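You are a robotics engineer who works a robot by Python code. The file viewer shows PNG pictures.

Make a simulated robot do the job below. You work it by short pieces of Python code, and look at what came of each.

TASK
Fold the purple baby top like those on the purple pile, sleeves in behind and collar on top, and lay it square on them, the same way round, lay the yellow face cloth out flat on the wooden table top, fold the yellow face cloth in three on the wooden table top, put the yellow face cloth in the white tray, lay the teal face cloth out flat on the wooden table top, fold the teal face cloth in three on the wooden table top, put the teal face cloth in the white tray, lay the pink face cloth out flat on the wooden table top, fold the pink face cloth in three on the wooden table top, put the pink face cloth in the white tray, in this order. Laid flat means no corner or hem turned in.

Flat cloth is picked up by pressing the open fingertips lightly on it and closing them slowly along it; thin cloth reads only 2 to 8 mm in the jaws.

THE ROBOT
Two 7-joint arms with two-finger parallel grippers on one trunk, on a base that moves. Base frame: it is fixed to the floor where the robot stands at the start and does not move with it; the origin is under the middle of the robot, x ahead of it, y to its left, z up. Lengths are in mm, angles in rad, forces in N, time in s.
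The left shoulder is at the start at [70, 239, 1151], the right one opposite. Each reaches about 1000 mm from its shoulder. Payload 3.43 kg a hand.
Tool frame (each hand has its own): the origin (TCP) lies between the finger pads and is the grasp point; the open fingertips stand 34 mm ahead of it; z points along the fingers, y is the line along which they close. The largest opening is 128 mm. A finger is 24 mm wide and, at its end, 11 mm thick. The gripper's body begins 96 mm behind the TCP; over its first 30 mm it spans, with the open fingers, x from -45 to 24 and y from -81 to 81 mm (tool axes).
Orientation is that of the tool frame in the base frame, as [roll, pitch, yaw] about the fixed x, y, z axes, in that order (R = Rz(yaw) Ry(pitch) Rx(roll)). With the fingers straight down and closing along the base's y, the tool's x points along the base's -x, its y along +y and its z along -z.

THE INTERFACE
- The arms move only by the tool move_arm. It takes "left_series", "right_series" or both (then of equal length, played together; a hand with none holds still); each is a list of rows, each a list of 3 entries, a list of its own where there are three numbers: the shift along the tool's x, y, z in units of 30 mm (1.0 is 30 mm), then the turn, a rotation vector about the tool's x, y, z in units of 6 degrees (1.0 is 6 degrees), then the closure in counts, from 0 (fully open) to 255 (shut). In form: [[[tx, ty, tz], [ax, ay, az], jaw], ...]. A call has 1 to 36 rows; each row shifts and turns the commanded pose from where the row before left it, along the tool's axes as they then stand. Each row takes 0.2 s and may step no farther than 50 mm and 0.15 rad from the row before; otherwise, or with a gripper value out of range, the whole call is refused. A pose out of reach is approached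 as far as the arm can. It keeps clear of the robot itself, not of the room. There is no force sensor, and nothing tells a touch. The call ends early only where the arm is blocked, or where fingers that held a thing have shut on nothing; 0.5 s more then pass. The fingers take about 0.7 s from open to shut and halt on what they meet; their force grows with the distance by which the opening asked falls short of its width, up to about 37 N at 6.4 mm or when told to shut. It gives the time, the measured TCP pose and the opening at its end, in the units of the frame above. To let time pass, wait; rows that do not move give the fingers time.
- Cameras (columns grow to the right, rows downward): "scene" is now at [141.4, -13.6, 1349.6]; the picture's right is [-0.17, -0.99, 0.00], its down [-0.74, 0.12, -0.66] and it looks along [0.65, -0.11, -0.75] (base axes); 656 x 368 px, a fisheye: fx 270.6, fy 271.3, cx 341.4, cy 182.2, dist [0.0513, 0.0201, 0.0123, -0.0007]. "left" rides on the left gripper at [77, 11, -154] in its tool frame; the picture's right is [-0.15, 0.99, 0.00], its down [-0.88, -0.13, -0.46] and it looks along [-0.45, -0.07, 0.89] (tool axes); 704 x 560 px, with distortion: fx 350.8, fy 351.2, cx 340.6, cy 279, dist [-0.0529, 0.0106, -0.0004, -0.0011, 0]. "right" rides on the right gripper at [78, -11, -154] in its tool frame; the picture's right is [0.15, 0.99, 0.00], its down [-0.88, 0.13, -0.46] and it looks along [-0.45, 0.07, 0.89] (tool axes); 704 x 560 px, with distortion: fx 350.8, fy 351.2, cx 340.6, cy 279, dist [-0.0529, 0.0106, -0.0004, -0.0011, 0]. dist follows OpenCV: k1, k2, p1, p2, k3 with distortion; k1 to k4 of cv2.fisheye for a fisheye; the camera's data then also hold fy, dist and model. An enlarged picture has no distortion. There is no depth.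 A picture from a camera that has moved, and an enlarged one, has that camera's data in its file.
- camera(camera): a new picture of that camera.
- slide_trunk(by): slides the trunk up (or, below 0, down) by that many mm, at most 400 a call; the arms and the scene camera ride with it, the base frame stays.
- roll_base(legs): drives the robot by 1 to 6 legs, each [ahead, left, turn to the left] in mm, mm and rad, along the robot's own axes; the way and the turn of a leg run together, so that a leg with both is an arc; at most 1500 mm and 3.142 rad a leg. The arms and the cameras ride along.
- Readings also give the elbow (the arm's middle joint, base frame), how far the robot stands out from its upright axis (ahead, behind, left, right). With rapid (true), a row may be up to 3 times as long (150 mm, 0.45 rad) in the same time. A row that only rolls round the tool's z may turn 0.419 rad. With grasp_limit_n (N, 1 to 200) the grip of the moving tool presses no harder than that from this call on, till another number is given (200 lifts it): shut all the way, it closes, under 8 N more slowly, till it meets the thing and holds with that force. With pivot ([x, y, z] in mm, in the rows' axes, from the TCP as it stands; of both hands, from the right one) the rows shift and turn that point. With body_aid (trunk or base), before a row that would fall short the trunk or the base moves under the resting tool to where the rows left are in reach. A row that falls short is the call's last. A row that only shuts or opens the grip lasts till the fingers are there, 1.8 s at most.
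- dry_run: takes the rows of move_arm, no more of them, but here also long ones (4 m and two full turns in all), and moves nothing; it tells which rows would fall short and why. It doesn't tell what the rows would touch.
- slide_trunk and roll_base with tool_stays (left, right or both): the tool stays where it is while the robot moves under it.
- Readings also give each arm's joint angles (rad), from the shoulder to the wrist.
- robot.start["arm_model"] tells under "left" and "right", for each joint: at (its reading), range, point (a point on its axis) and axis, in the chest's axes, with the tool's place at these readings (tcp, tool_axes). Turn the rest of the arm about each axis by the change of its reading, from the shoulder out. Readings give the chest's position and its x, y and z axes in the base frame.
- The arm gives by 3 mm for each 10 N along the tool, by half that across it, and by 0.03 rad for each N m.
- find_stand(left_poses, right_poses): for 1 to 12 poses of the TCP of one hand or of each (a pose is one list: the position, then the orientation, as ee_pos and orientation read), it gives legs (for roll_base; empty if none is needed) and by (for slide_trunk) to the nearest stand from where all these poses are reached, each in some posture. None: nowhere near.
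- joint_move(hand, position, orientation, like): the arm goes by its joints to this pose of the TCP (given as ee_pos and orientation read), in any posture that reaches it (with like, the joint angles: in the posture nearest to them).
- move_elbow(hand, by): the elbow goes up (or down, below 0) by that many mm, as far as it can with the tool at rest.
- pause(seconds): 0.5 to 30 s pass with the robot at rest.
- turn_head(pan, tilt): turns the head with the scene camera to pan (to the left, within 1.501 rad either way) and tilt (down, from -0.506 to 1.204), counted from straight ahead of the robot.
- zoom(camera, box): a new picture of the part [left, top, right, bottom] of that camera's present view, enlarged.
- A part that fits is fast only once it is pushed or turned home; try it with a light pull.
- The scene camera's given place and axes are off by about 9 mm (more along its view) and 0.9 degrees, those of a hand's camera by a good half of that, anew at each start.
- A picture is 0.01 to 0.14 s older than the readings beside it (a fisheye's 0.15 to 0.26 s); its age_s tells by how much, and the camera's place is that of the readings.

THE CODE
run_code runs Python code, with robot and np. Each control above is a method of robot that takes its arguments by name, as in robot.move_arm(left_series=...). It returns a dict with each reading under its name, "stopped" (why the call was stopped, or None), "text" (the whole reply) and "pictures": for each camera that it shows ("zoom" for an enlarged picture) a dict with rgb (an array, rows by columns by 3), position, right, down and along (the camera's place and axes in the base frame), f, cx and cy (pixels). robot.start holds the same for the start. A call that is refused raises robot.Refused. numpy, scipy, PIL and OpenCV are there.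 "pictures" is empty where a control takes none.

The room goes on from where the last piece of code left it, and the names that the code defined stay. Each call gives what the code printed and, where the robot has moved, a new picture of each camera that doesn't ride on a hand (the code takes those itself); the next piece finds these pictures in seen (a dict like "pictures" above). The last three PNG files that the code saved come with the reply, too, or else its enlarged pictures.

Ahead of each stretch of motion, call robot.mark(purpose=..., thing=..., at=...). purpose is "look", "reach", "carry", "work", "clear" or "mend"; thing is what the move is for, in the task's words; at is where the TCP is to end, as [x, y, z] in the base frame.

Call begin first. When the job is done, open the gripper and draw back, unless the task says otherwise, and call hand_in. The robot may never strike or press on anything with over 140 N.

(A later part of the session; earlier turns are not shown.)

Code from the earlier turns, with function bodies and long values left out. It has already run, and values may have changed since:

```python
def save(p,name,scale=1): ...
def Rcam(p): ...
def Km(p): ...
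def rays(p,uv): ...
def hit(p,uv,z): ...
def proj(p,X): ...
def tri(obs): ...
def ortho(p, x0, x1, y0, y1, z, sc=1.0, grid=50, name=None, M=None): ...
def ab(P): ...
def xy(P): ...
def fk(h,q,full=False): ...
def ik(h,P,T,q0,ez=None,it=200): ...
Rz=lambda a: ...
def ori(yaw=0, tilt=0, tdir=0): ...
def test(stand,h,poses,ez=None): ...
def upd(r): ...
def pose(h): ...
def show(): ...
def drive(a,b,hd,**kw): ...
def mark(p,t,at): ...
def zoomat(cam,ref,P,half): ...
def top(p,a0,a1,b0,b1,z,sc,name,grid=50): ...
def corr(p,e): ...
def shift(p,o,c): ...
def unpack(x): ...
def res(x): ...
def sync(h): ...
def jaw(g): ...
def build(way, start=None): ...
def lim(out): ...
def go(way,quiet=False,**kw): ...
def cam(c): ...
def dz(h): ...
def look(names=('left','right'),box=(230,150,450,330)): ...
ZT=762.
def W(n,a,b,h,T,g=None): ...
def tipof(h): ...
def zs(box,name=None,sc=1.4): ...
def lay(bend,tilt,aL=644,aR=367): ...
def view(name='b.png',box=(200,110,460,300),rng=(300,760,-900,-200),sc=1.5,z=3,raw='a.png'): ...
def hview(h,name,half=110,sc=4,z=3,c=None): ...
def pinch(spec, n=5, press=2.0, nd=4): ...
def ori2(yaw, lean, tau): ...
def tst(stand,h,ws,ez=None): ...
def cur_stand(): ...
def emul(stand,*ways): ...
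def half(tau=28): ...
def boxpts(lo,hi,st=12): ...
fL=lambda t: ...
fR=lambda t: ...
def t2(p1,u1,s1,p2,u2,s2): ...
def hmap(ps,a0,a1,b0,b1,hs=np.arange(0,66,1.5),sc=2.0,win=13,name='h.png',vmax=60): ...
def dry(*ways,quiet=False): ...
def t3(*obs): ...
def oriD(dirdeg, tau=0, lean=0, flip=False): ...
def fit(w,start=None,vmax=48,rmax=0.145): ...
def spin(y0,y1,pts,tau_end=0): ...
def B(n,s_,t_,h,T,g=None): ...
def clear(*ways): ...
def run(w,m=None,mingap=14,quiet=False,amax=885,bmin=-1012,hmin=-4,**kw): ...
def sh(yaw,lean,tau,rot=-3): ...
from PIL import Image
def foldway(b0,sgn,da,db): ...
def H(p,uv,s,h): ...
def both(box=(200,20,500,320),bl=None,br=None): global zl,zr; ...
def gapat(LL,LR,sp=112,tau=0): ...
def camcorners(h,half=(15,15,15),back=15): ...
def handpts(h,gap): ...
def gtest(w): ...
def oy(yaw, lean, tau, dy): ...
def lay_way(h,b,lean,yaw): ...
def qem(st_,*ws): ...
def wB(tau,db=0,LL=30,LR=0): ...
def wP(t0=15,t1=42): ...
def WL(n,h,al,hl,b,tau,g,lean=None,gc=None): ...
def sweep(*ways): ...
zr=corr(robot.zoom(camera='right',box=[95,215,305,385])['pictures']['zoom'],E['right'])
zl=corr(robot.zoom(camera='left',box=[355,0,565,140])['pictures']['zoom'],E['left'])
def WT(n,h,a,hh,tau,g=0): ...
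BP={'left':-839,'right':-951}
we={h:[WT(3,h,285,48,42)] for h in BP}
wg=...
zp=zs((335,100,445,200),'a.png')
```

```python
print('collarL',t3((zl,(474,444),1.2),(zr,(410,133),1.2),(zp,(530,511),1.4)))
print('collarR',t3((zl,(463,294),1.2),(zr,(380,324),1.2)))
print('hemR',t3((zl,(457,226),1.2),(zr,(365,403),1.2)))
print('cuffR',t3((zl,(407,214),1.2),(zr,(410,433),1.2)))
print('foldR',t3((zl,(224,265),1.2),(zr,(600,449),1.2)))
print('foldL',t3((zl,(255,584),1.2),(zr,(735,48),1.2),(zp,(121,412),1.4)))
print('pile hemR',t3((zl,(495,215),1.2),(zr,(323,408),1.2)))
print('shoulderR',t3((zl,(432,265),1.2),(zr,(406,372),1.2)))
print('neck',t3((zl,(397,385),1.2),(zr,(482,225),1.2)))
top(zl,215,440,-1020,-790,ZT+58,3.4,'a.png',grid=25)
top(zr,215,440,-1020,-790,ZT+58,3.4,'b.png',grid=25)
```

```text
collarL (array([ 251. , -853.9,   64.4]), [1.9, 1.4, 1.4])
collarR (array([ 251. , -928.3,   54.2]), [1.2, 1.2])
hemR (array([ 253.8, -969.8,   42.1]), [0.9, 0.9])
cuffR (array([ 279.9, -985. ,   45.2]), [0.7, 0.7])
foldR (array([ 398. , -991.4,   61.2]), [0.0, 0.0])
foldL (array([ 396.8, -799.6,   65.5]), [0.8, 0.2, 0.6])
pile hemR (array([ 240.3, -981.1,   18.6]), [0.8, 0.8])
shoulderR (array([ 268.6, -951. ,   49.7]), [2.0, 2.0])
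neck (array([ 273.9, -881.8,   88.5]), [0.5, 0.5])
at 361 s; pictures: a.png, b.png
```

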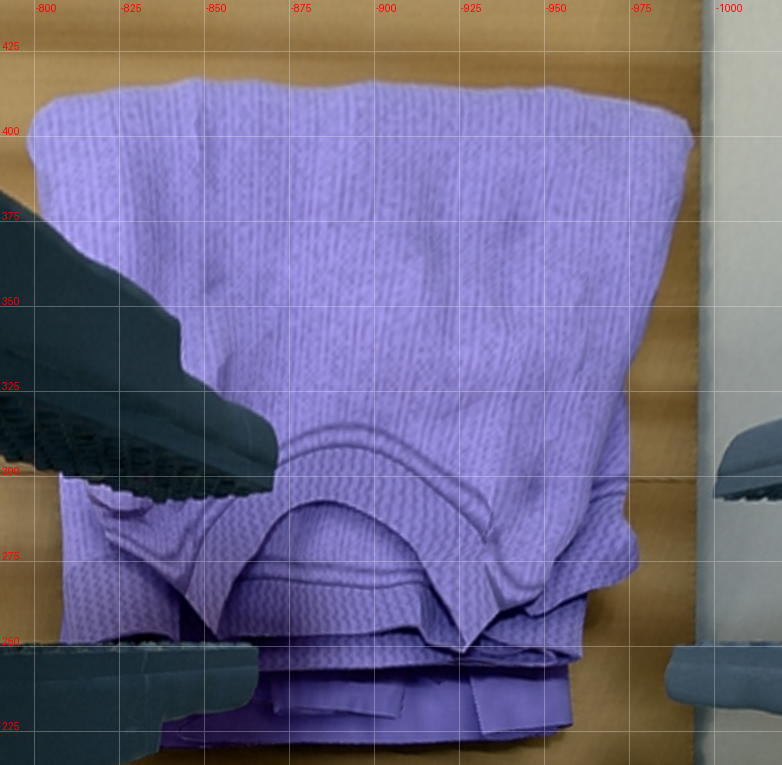

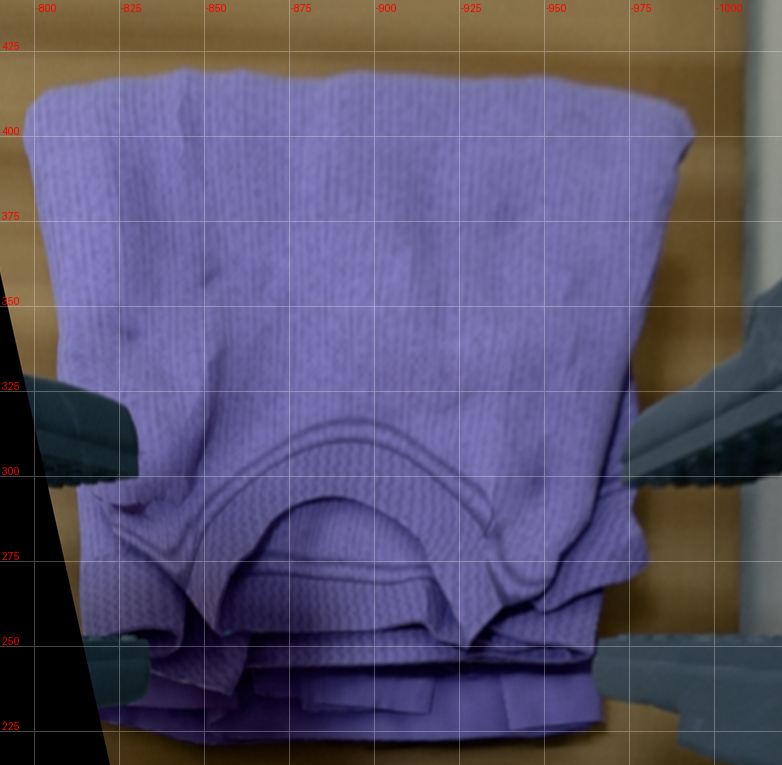

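```python
TLp=ori2(90,31,2); TRp=ori2(-90,0,2)
wpat={'left':[W(4,335,-842,112,ori2(90,31,8),84),W(1,343,-843,84,TLp,84),W(3,343,-843,40,TLp,84),W(1,343,-843,38,TLp,84),W(3,343,-838,115,TLp,84)],
      'right':[W(4,335,-952,108,ori2(-90,0,8),84),W(1,343,-953,80,TRp,84),W(3,343,-953,33,TRp,84),W(1,343,-953,31,TRp,84),W(3,343,-950,110,TRp,84)]}
r=run(wpat,('work','purple baby top',(343,-897,68)),bmin=-1020)
zp=zs((335,100,445,200),'a.png')
both(bl=(130,20,590,400),br=(120,0,580,380))
```

```text
hand gap min 17 at row 6; max a 421, min b -1007, min h 29.2
dry (x1): every row is in reach
t 364.8 stop None stand [ -69.4 -216.2] hd 5.0 chest z 1152.5
left [ 343.4 -819.9  907.1] z-ax [0.03, -0.52, -0.86] y-ax [-1.0, 0.0, -0.03] gap 83.6 elbow [ 446.9 -374.8 1111. ] q [1.47, 0.01, -1.53, 1.32, -1.96, 1.11, 0.49]
right [ 343.8 -948.4  906.7] z-ax [0.03, -0.0, -1.0] y-ax [1.0, -0.0, 0.03] gap 84.0 elbow [  27.6 -821.  1224. ] q [1.8, 0.45, -2.15, 0.98, -1.11, 1.27, -1.86]
  dev left [1.5 0.6 1. ] rot 0.002 gap 83.6
  dev right [2.  1.6 0.7] rot 0.006 gap 84.0
at 365 s; pictures: scene, a.png, b.png, c.png
```

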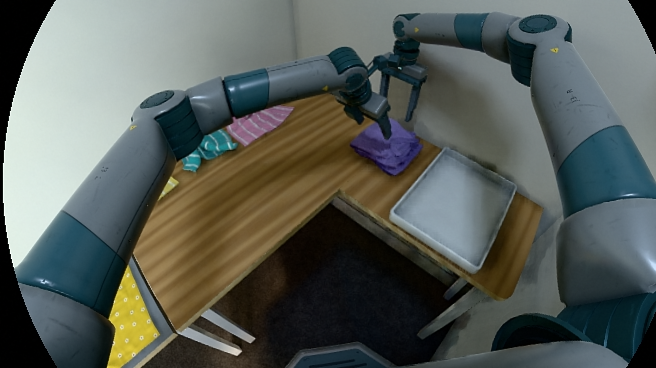

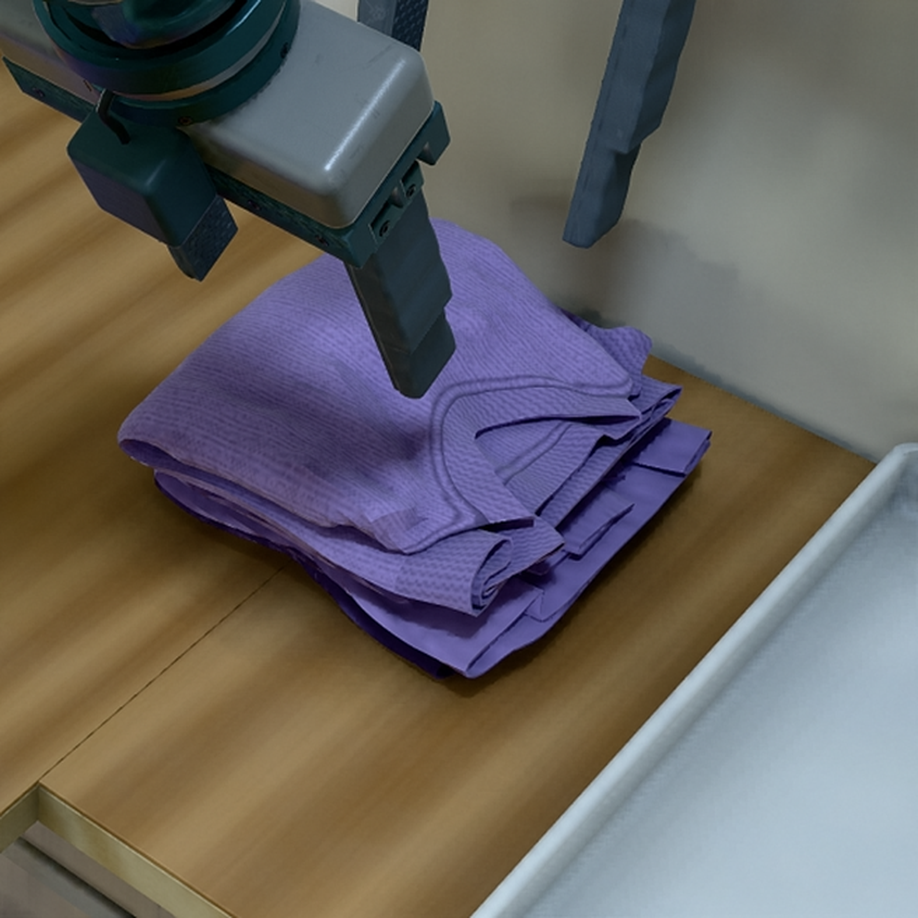

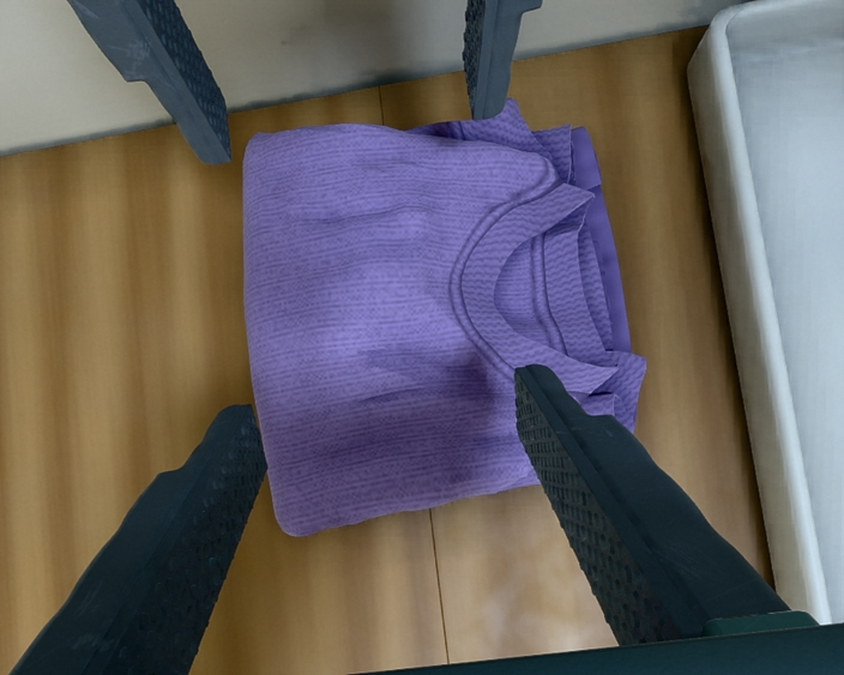

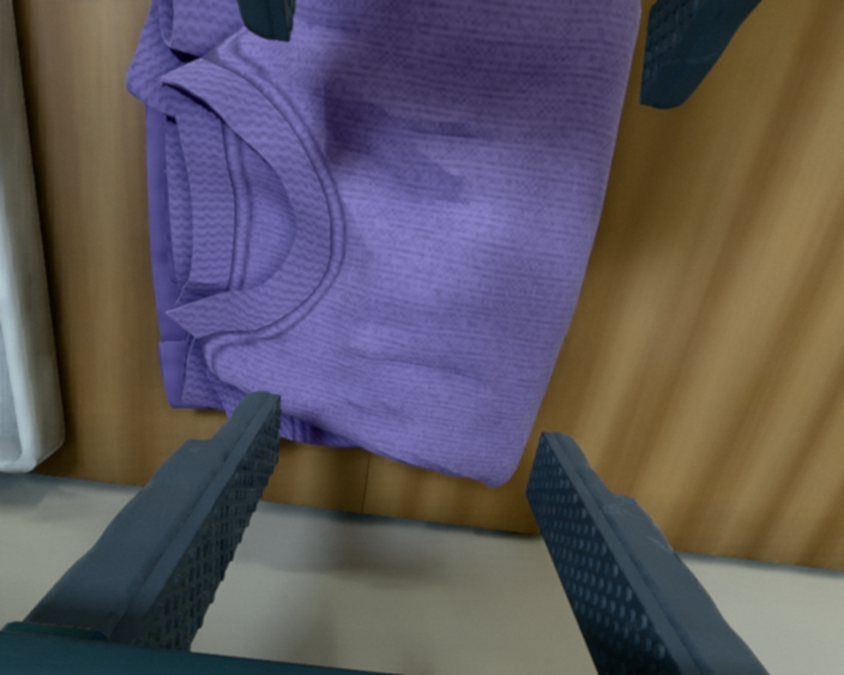

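```python
print('collarL',t3((zl,(618,368),1.2),(zr,(161,77),1.2),(zp,(534,519),1.4)))
print('collarR',t3((zl,(594,194),1.2),(zr,(166,313),1.2),(zp,(640,415),1.4)))
print('foldR',t3((zl,(251,136),1.2),(zr,(497,486),1.2)))
print('foldL',t3((zl,(290,533),1.2),(zp,(119,436),1.4)))
print('hemR',t3((zl,(570,124),1.2),(zp,(682,386),1.4)))
print('pile hemR',t3((zl,(586,127),1.2),(zr,(172,406),1.2),(zp,(711,431),1.4)))
top(zl,215,440,-1020,-790,ZT+55,3.4,'a.png',grid=25)
zt=zs((380,135,530,285),'b.png')
pl=cam('left'); pr=cam('right')
Image.fromarray(np.hstack([pl['rgb'],pr['rgb']])).save('c.png')
```

```text
collarL (array([ 251.4, -851.7,   63.4]), [1.0, 0.5, 0.9])
collarR (array([ 250.5, -926.1,   64.3]), [1.3, 1.0, 0.4])
foldR (array([ 397.7, -993.1,   42.4]), [0.4, 0.4])
foldL (array([ 399.6, -800.4,   52. ]), [0.6, 0.6])
hemR (array([ 251.9, -963.6,   53.8]), [0.8, 0.8])
pile hemR (array([ 239.3, -976.2,   29.5]), [1.9, 1.5, 0.6])
at 365 s; pictures: a.png, b.png, c.png
```

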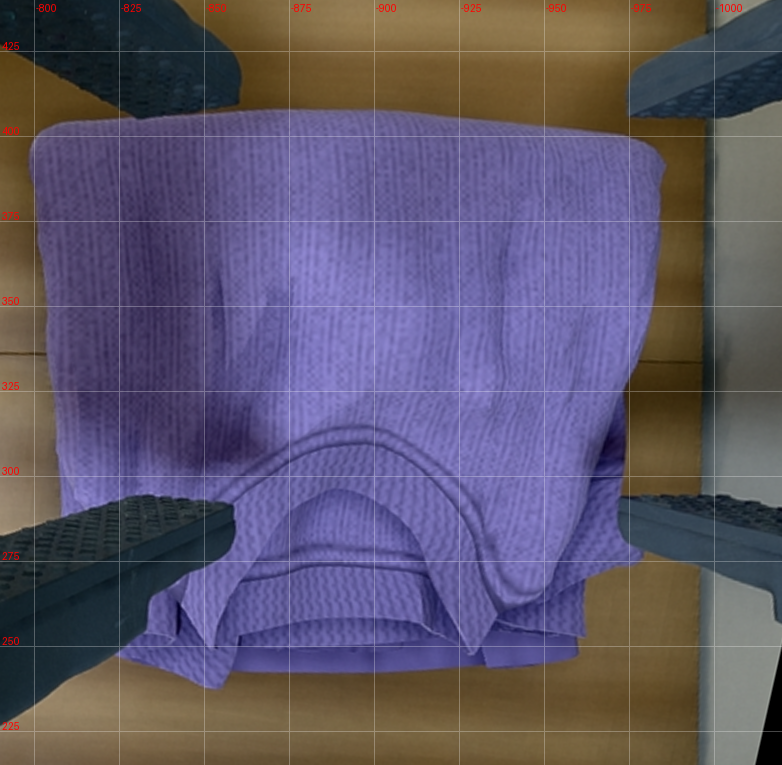

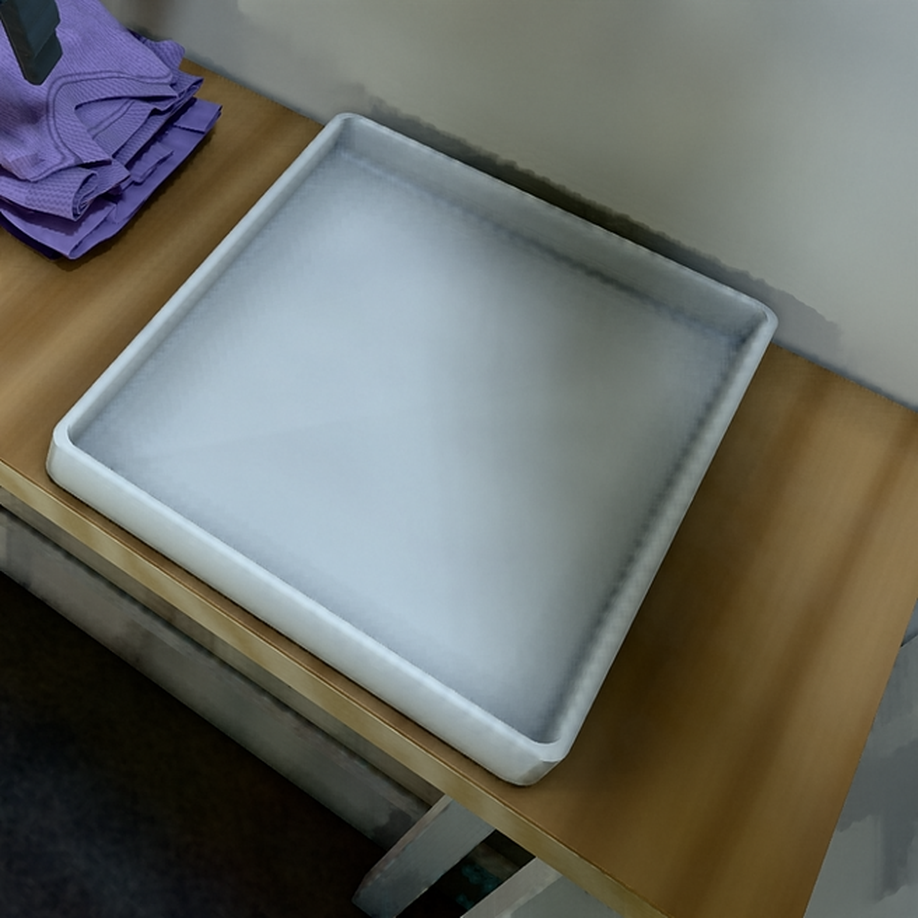

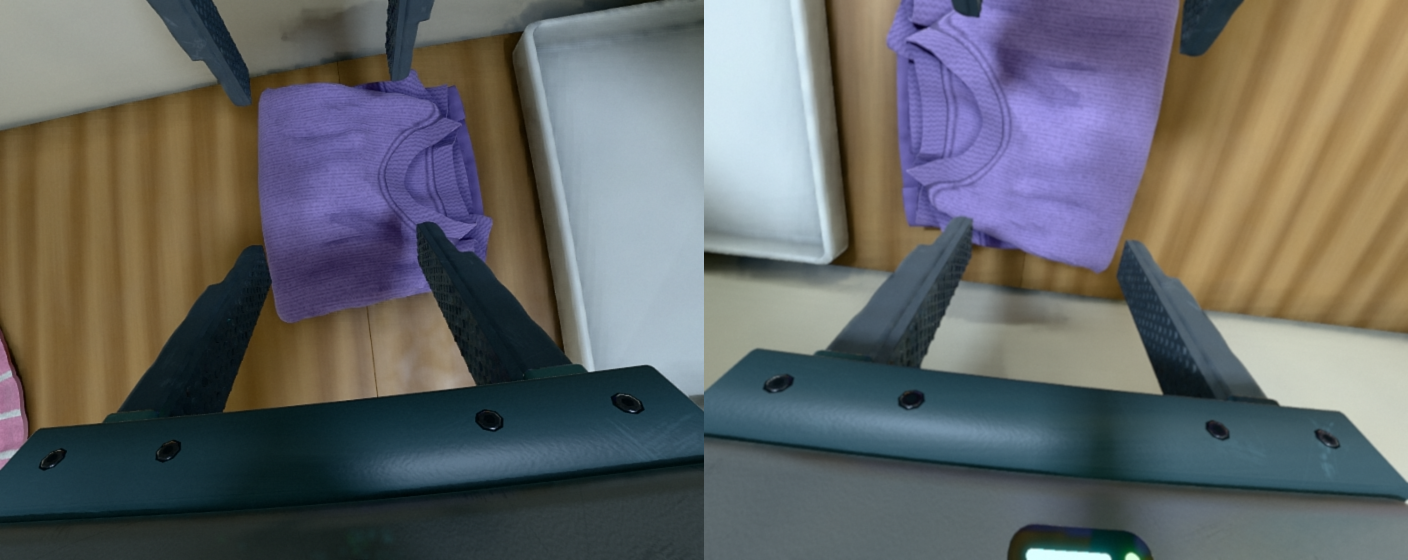

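```python
X=t3((zt,(343,116),1.4),(pl,(528,27),1),(pr,(124,260),1)); print(X)
hr=X[0][2]
for nm,uv in [('far,+a',(345,116)),('far,-a',(774,318)),('near,-a',(553,755)),('near,+a',(57,438))]: print(nm,H(zt,uv,1.4,hr))
print('base corners',H(zt,(50,478),1.4,0),H(zt,(522,784),1.4,0))
top(zt,-120,230,-1060,-660,ZT+hr,2.2,'a.png',grid=25)
zq=zs((90,80,310,230),'b.png')
```

```text
(array([  174.1, -1013. ,    34.9]), [1.0, 0.8, 1.4])
far,+a [  174. -1013.]
far,-a [  -79. -1012.]
near,-a [ -76. -690.]
near,+a [ 175. -689.]
base corners [ 173. -689.] [ -77. -692.]
at 365 s; pictures: a.png, b.png
```

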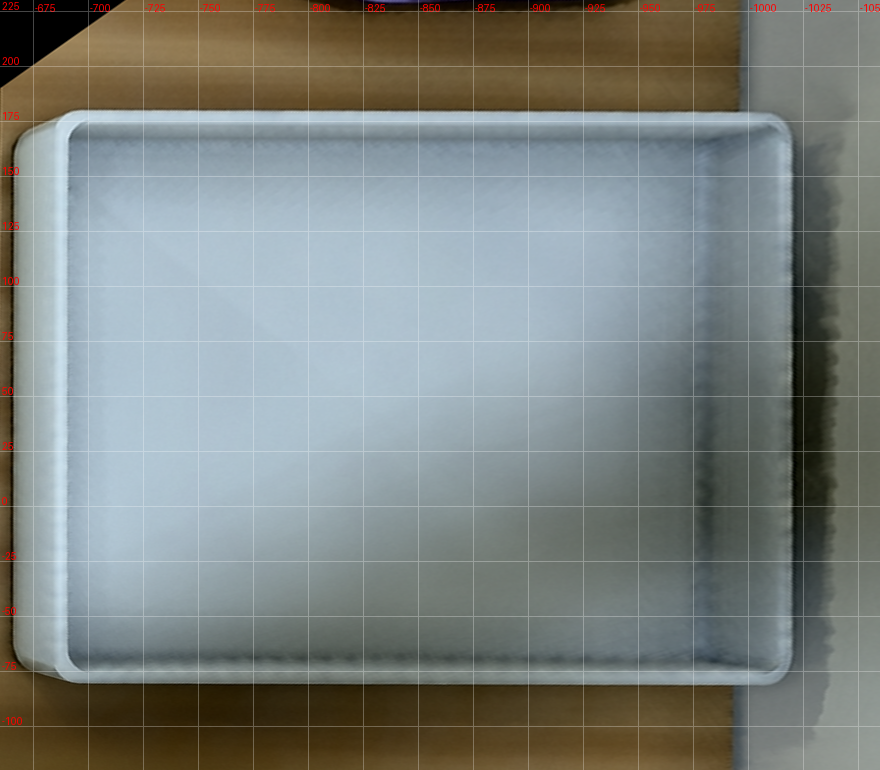

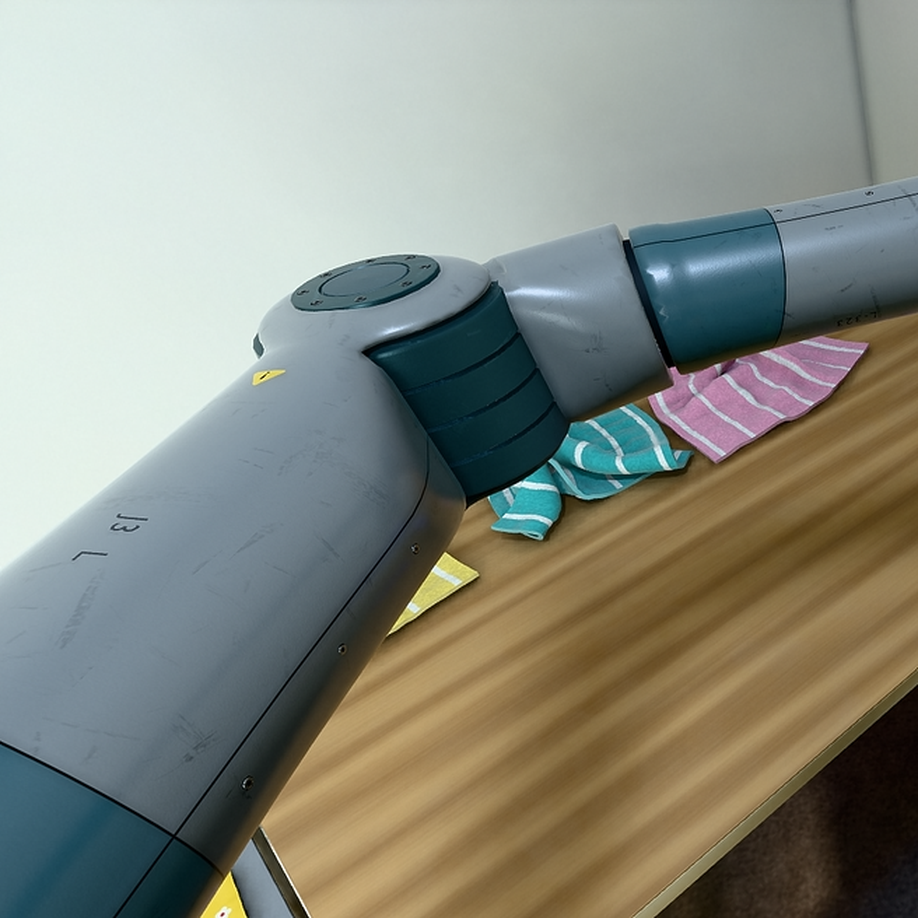

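```python
mark('reach','yellow face cloth',(667,-736,145))
r=drive(10,-210,27); show(); sync('left'); sync('right')
print(tipof('left'),tipof('right'))
zp=zs((185,85,305,195),'a.png')
top(zp,660,920,-420,-130,ZT+3,3,'b.png',grid=25)
```

```text
t 366.8 stop None stand [   9.8 -208.5] hd 26.8 chest z 1152.5
left [ 618.2 -616.9  906.3] z-ax [0.22, -0.47, -0.86] y-ax [-0.93, -0.37, -0.03] gap 83.6 elbow [ 548.7 -165.5 1111. ] q [1.47, 0.01, -1.53, 1.32, -1.96, 1.11, 0.49]
right [ 666.6 -735.5  906.2] z-ax [0.03, 0.01, -1.0] y-ax [0.93, 0.37, 0.03] gap 84.0 elbow [ 325.3 -735.4 1224. ] q [1.79, 0.45, -2.15, 0.98, -1.11, 1.27, -1.86]
[ 625.5 -632.8  115.2] [ 667.5 -735.1  110.2]
at 367 s; pictures: scene, a.png, b.png
```

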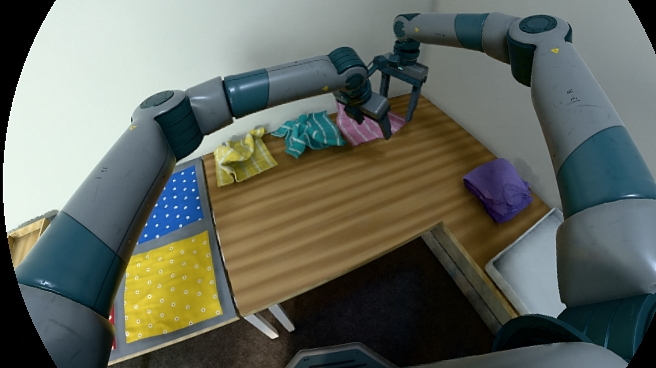

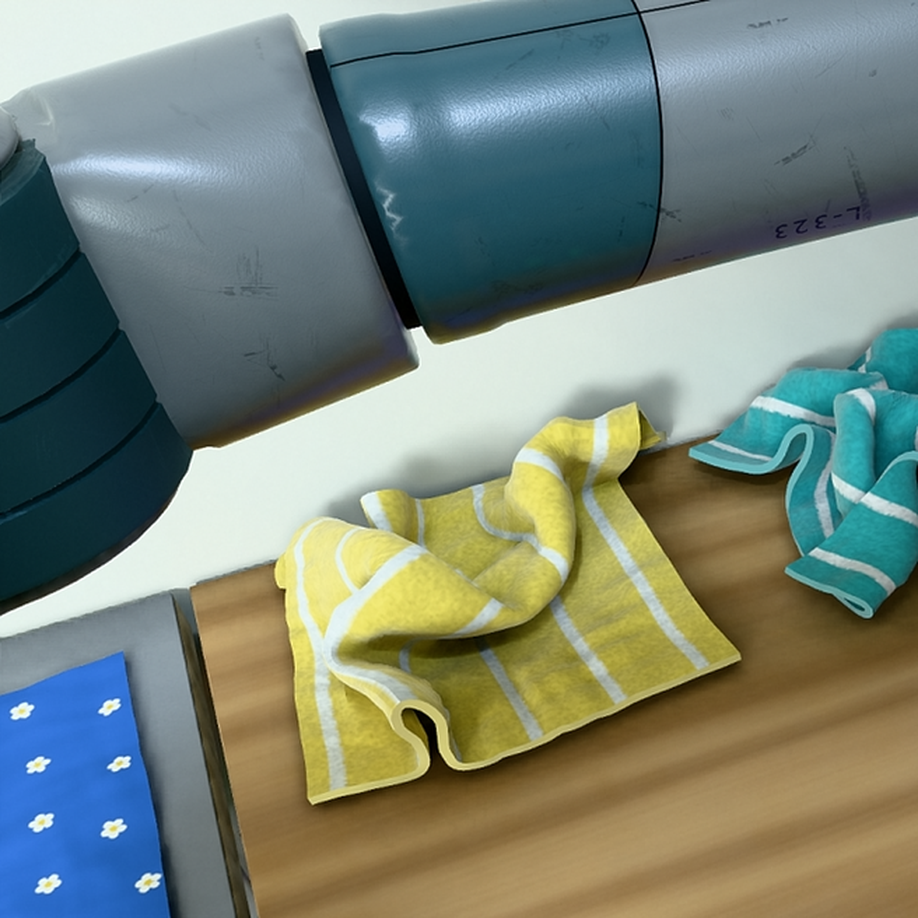

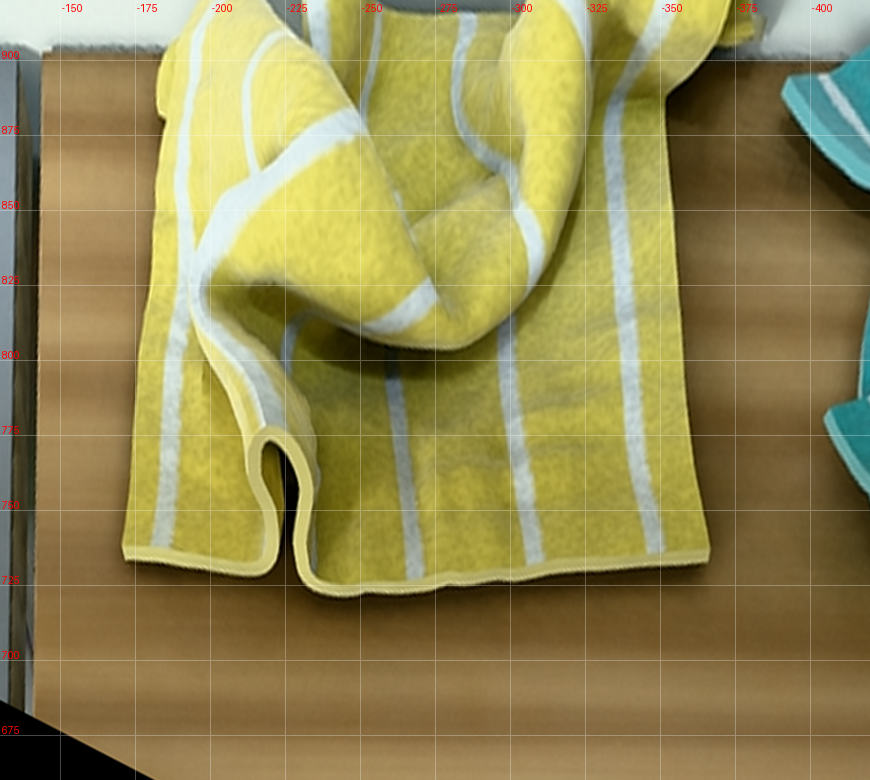

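```python
def TT(h,lean=0,tau=0,rot=0):
    return Rz(np.radians(rot))@ori2(90 if h=='left' else -90,lean,tau) if False else sh(90 if h=='left' else -90,lean,tau,rot)
print(np.round(TT('left',10,0,5),2), np.round(sh(90,10,0,0)-ori2(90,10,0),3).any())
w={'left':[W(7,700,-330,105,TT('left',20),40),W(4,757,-190,60,TT('left',10),30),W(1,759,-188,38,TT('left',10),30)],
   'right':[W(7,715,-480,105,TT('right',-6),40),W(4,757,-352,70,TT('right',-10),30),W(1,759,-349,42,TT('right',-10),30)]}
r=run(w,('reach','yellow face cloth',(759,-269,72)))
both(bl=(150,0,560,330),br=(120,0,530,330))
top(zl,700,830,-400,-140,ZT+4,3.4,'a.png',grid=25)
```

```text
[[ 0.1 -1.   0. ]
 [-1.  -0.1 -0.2]
 [ 0.2 -0.  -1. ]] False
hand gap min 18 at row 0; max a 840, min b -809, min h 35.9
dry (x1): every row is in reach
t 371.0 stop None stand [   9.8 -208.5] hd 26.6 chest z 1154.3
left [ 758.7 -182.6  833.9] z-ax [-0.0, -0.18, -0.98] y-ax [-1.0, 0.0, 0.0] gap 29.7 elbow [ 555.8  131.5 1102. ] q [1.41, 0.71, -1.54, 1.44, -1.59, 1.34, -0.55]
right [ 760.3 -353.6  837.5] z-ax [0.0, 0.17, -0.98] y-ax [1.0, 0.0, 0.0] gap 30.1 elbow [ 431.3 -476.6 1137. ] q [1.57, -0.21, -2.06, 0.49, -0.96, 1.28, -1.28]
  dev left [-0.3 -0.5  0.4] rot 0.003 gap 29.7
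  dev right [1.3 1.4 0. ] rot 0.004 gap 30.1
at 371 s; pictures: scene, b.png, c.png, a.png
```

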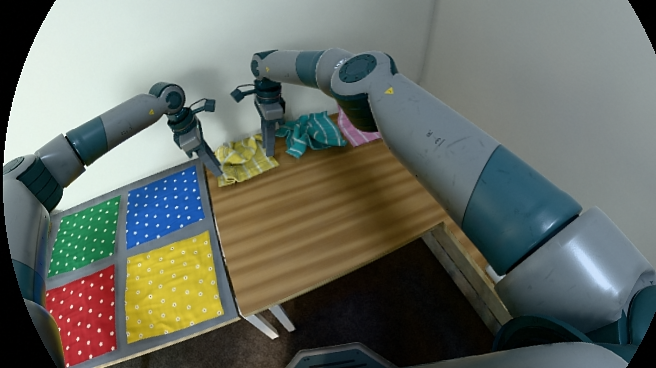

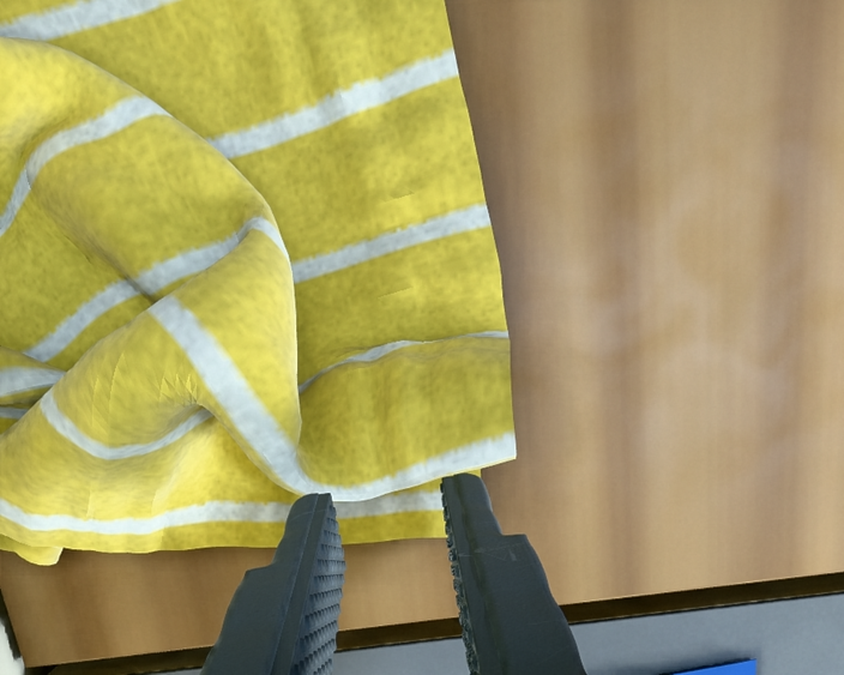

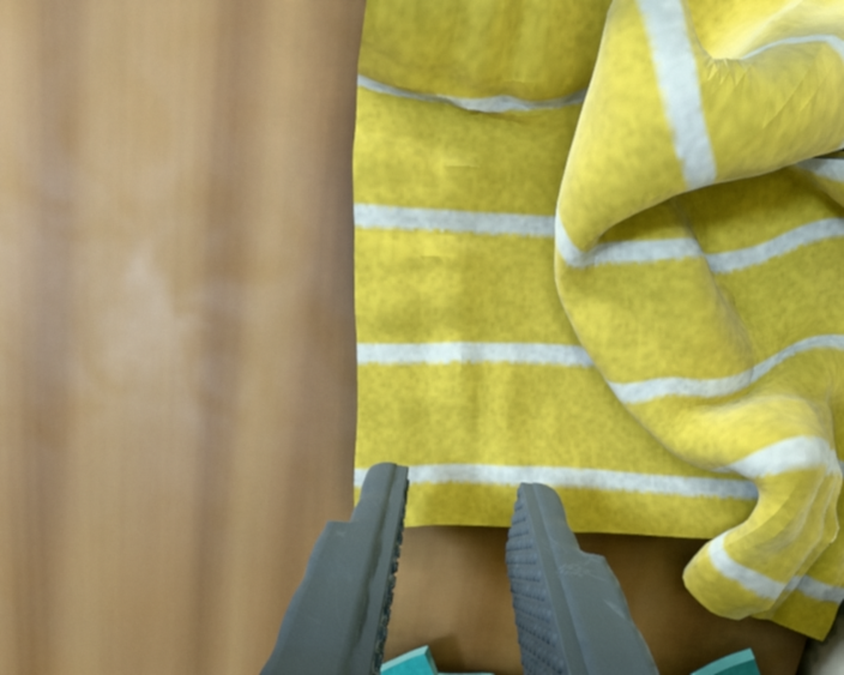

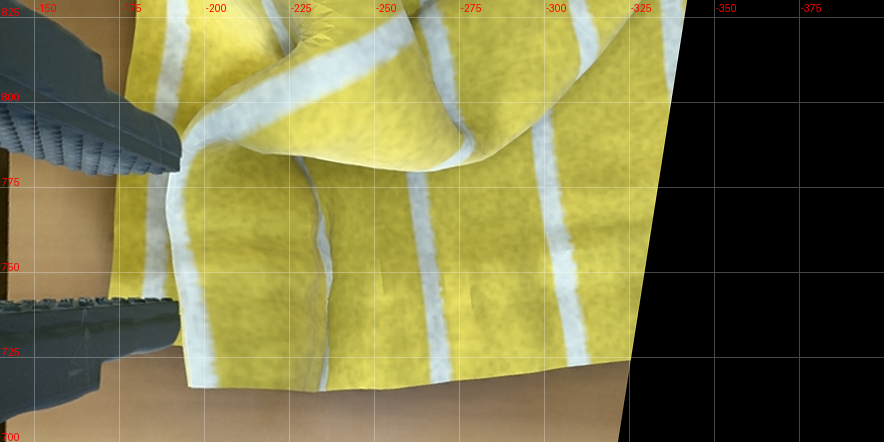

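```python
eR=H(zr,(355,480),1.2,4); sR=H(zr,(450,526),1.2,4); eL=H(zl,(481,472),1.2,4); sL=H(zl,(400,542),1.2,4); print(eR,sR,eL,sL)
aL,aR=eL[0]+27,eR[0]+27; bL,bR=-182,sR[1]+14
TL_,TR_=TT('left',10),TT('right',-10)
w={'left':[W(1,aL,bL+2,28,TL_,30),W(2,aL,bL,3.5,TL_,30),W(5,aL,bL,2.0,TL_,0),W(1,aL,bL,2.0,TL_,0)],
   'right':[W(1,aR,bR,28,TR_,30),W(2,aR,bR,3.5,TR_,30),W(5,aR,bR,2.0,TR_,0),W(1,aR,bR,2.0,TR_,0)]}
r=run(w,('reach','yellow face cloth',(757,-265,35)))
both(bl=(230,130,450,330),br=(230,130,450,330))
zp=zs((185,85,305,195),'a.png')
```

```text
[ 726. -351.] [ 761. -363.] [ 728. -193.] [ 758. -172.]
hand gap min 24 at row 0; max a 840, min b -459, min h -0.1
dry (x1): every row is in reach
t 379.4 stop None stand [   9.8 -208.5] hd 26.6 chest z 1154.3
left [ 753.8 -177.4  798.7] z-ax [0.0, -0.18, -0.98] y-ax [-1.0, 0.0, -0.0] gap 3.1 elbow [ 551.5  135.8 1084. ] q [1.36, 0.72, -1.54, 1.44, -1.62, 1.28, -0.56]
right [ 755.2 -353.4  799.1] z-ax [-0.0, 0.17, -0.99] y-ax [1.0, 0.0, -0.0] gap 5.7 elbow [ 429.9 -468.1 1110. ] q [1.5, -0.23, -2.07, 0.44, -0.98, 1.26, -1.31]
  dev left [-1.2 -1.3  1.2] rot 0.008 gap 3.1
  dev right [2.2 1.5 1.6] rot 0.004 gap 5.7
at 379 s; pictures: scene, b.png, c.png, a.png
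```

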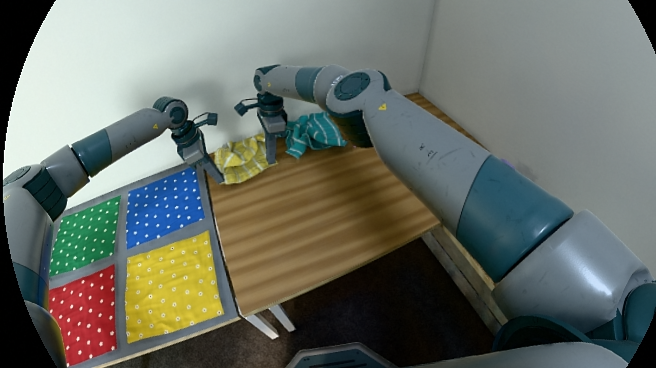

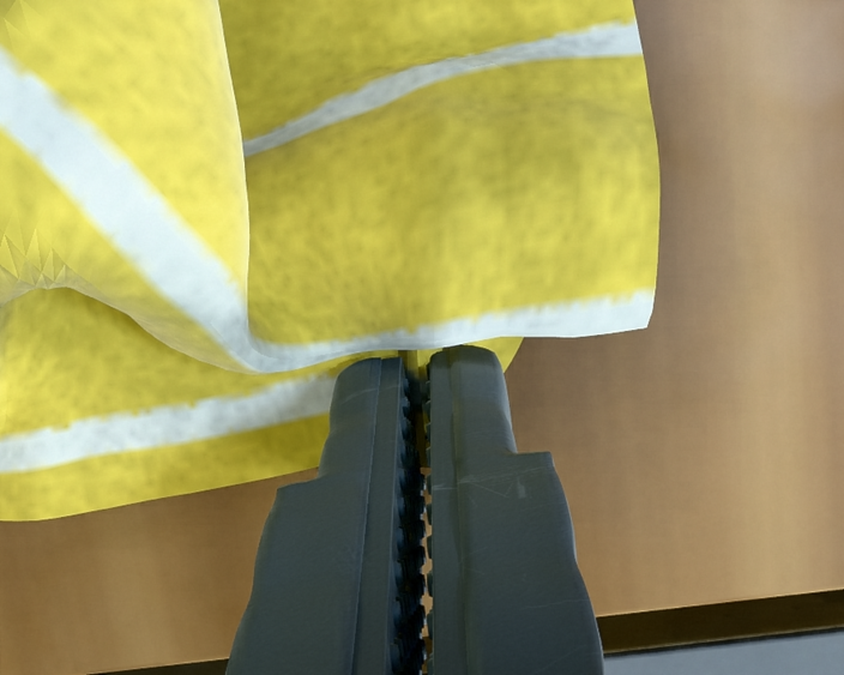

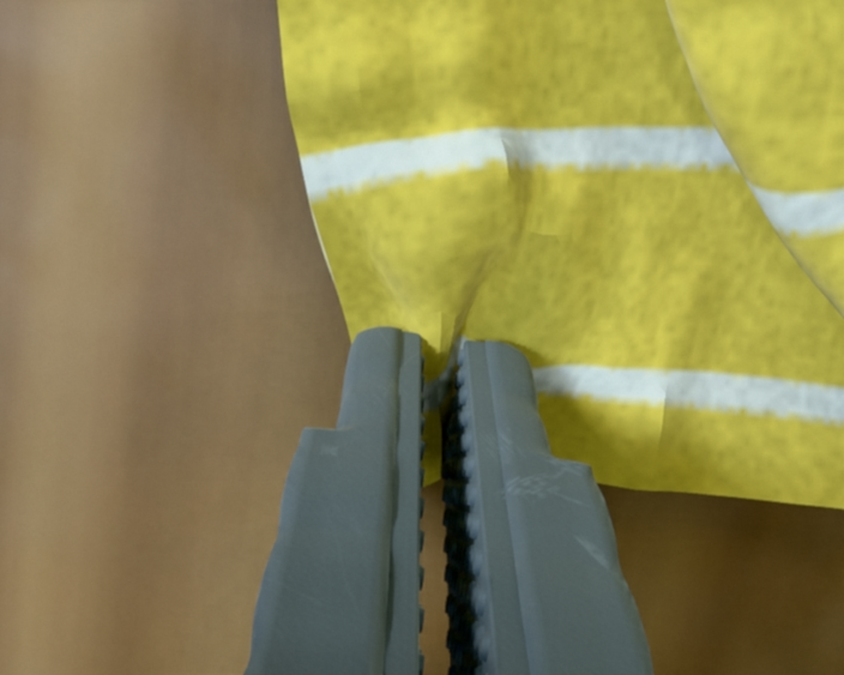

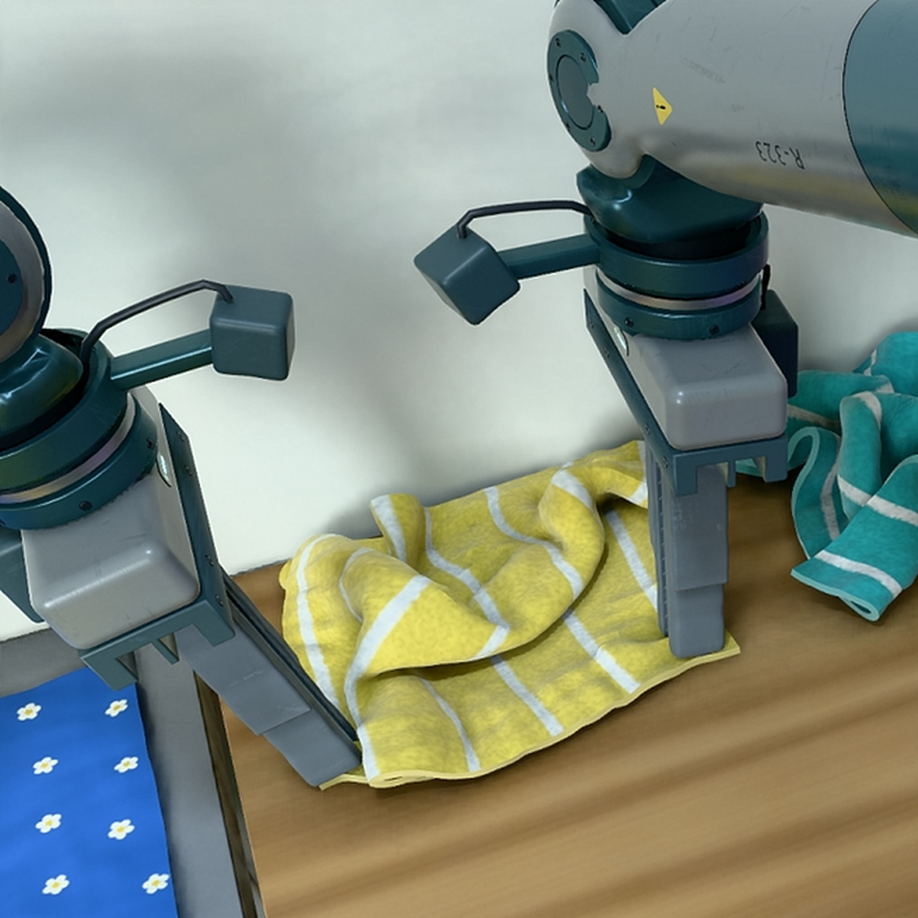

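```python
w={'left':[W(2,748,-178,45,TT('left',8),0),W(3,715,-172,125,TT('left',4,4),0)],
   'right':[W(2,748,-362,45,TT('right',-8),0),W(3,715,-398,125,TT('right',-4,4),0)]}
r=run(w,('work','yellow face cloth',(712,-285,160)))
pl=cam('left'); pr=cam('right')
Image.fromarray(np.hstack([pl['rgb'],pr['rgb']])).save('c.png')
zp=zs((185,65,315,195),'a.png')
```

```text
hand gap min 30 at row 0; max a 836, min b -475, min h -0.1
dry (x1): every row is in reach
t 381.8 stop None stand [   9.8 -208.5] hd 26.6 chest z 1152.8
left [ 712.1 -170.3  921.3] z-ax [0.07, -0.07, -0.99] y-ax [-1.0, 0.01, -0.07] gap 3.1 elbow [ 550.1  155.6 1155. ] q [1.58, 0.78, -1.56, 1.7, -1.61, 1.49, -0.34]
right [ 711.9 -401.6  921.6] z-ax [0.07, 0.07, -1.0] y-ax [1.0, 0.0, 0.07] gap 3.1 elbow [ 404.5 -572.8 1256. ] q [1.85, 0.02, -2.14, 1.1, -1.02, 1.13, -1.0]
  dev left [-0.5 -0.7  0.5] rot 0.007 gap 3.1
  dev right [-0.7 -1.3  0.8] rot 0.003 gap 3.1
at 382 s; pictures: scene, c.png, a.png
```

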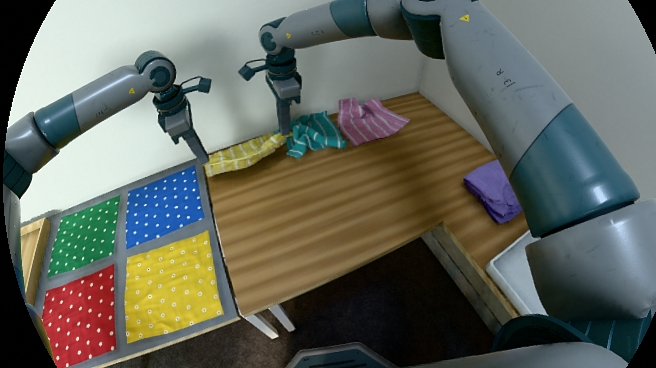

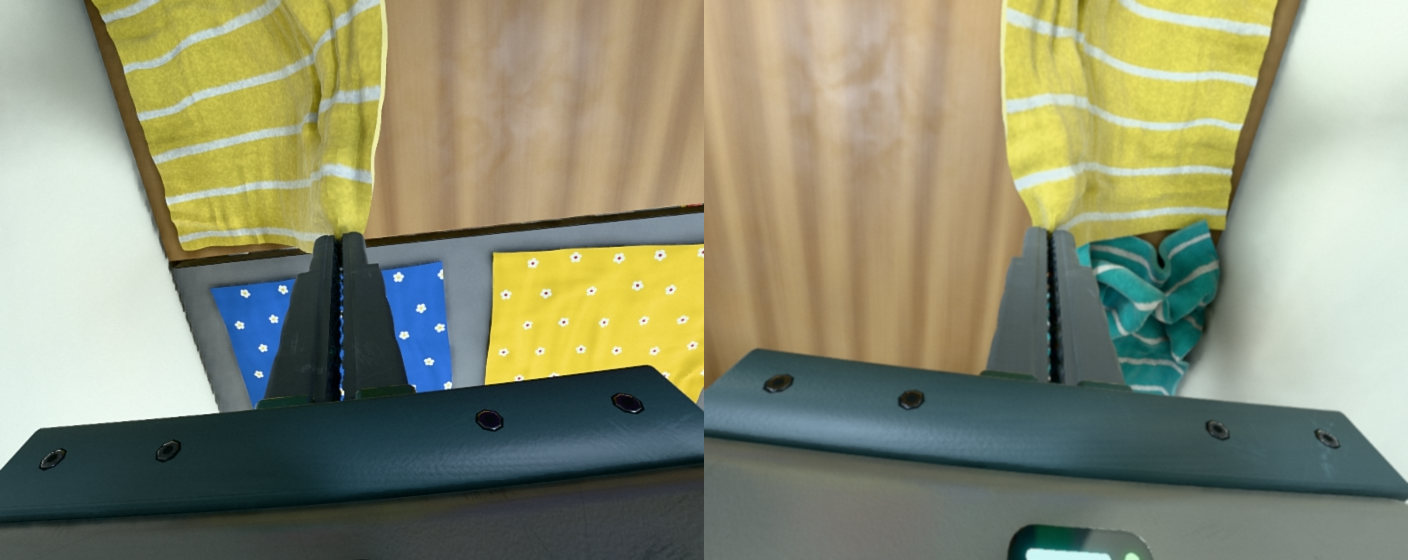

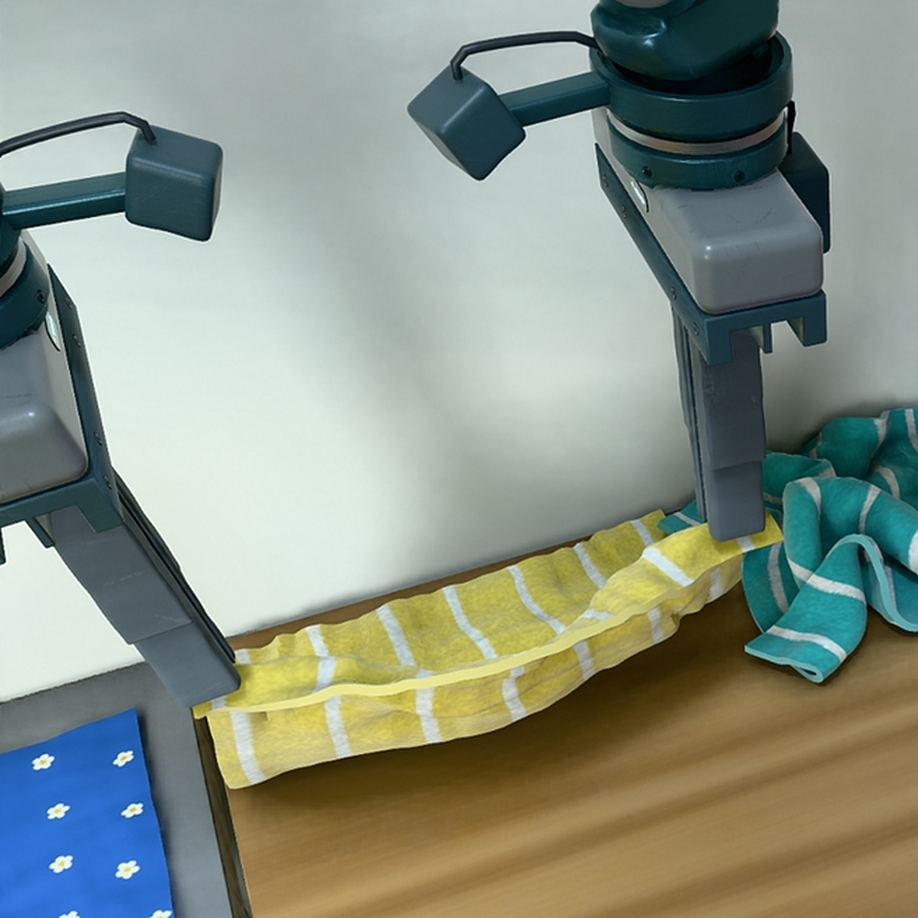

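```python
fL=H(pl,(180,248),1,4); fR=H(pr,(523,228),1,4); print(fL,fR,np.linalg.norm(fL-fR))
top(pl,680,920,-460,-130,ZT+4,2.6,'a.png',grid=25)
top(pr,680,920,-460,-130,ZT+4,2.6,'b.png',grid=25)
print('Ltail',H(zp,(196,712),1.4,122),'Rtail',H(zp,(781,535),1.4,122))
```

```text
[ 886. -156.] [ 904. -399.] 243.6657546722559
Ltail [ 707. -164.] Rtail [ 705. -417.]
at 382 s; pictures: a.png, b.png
```

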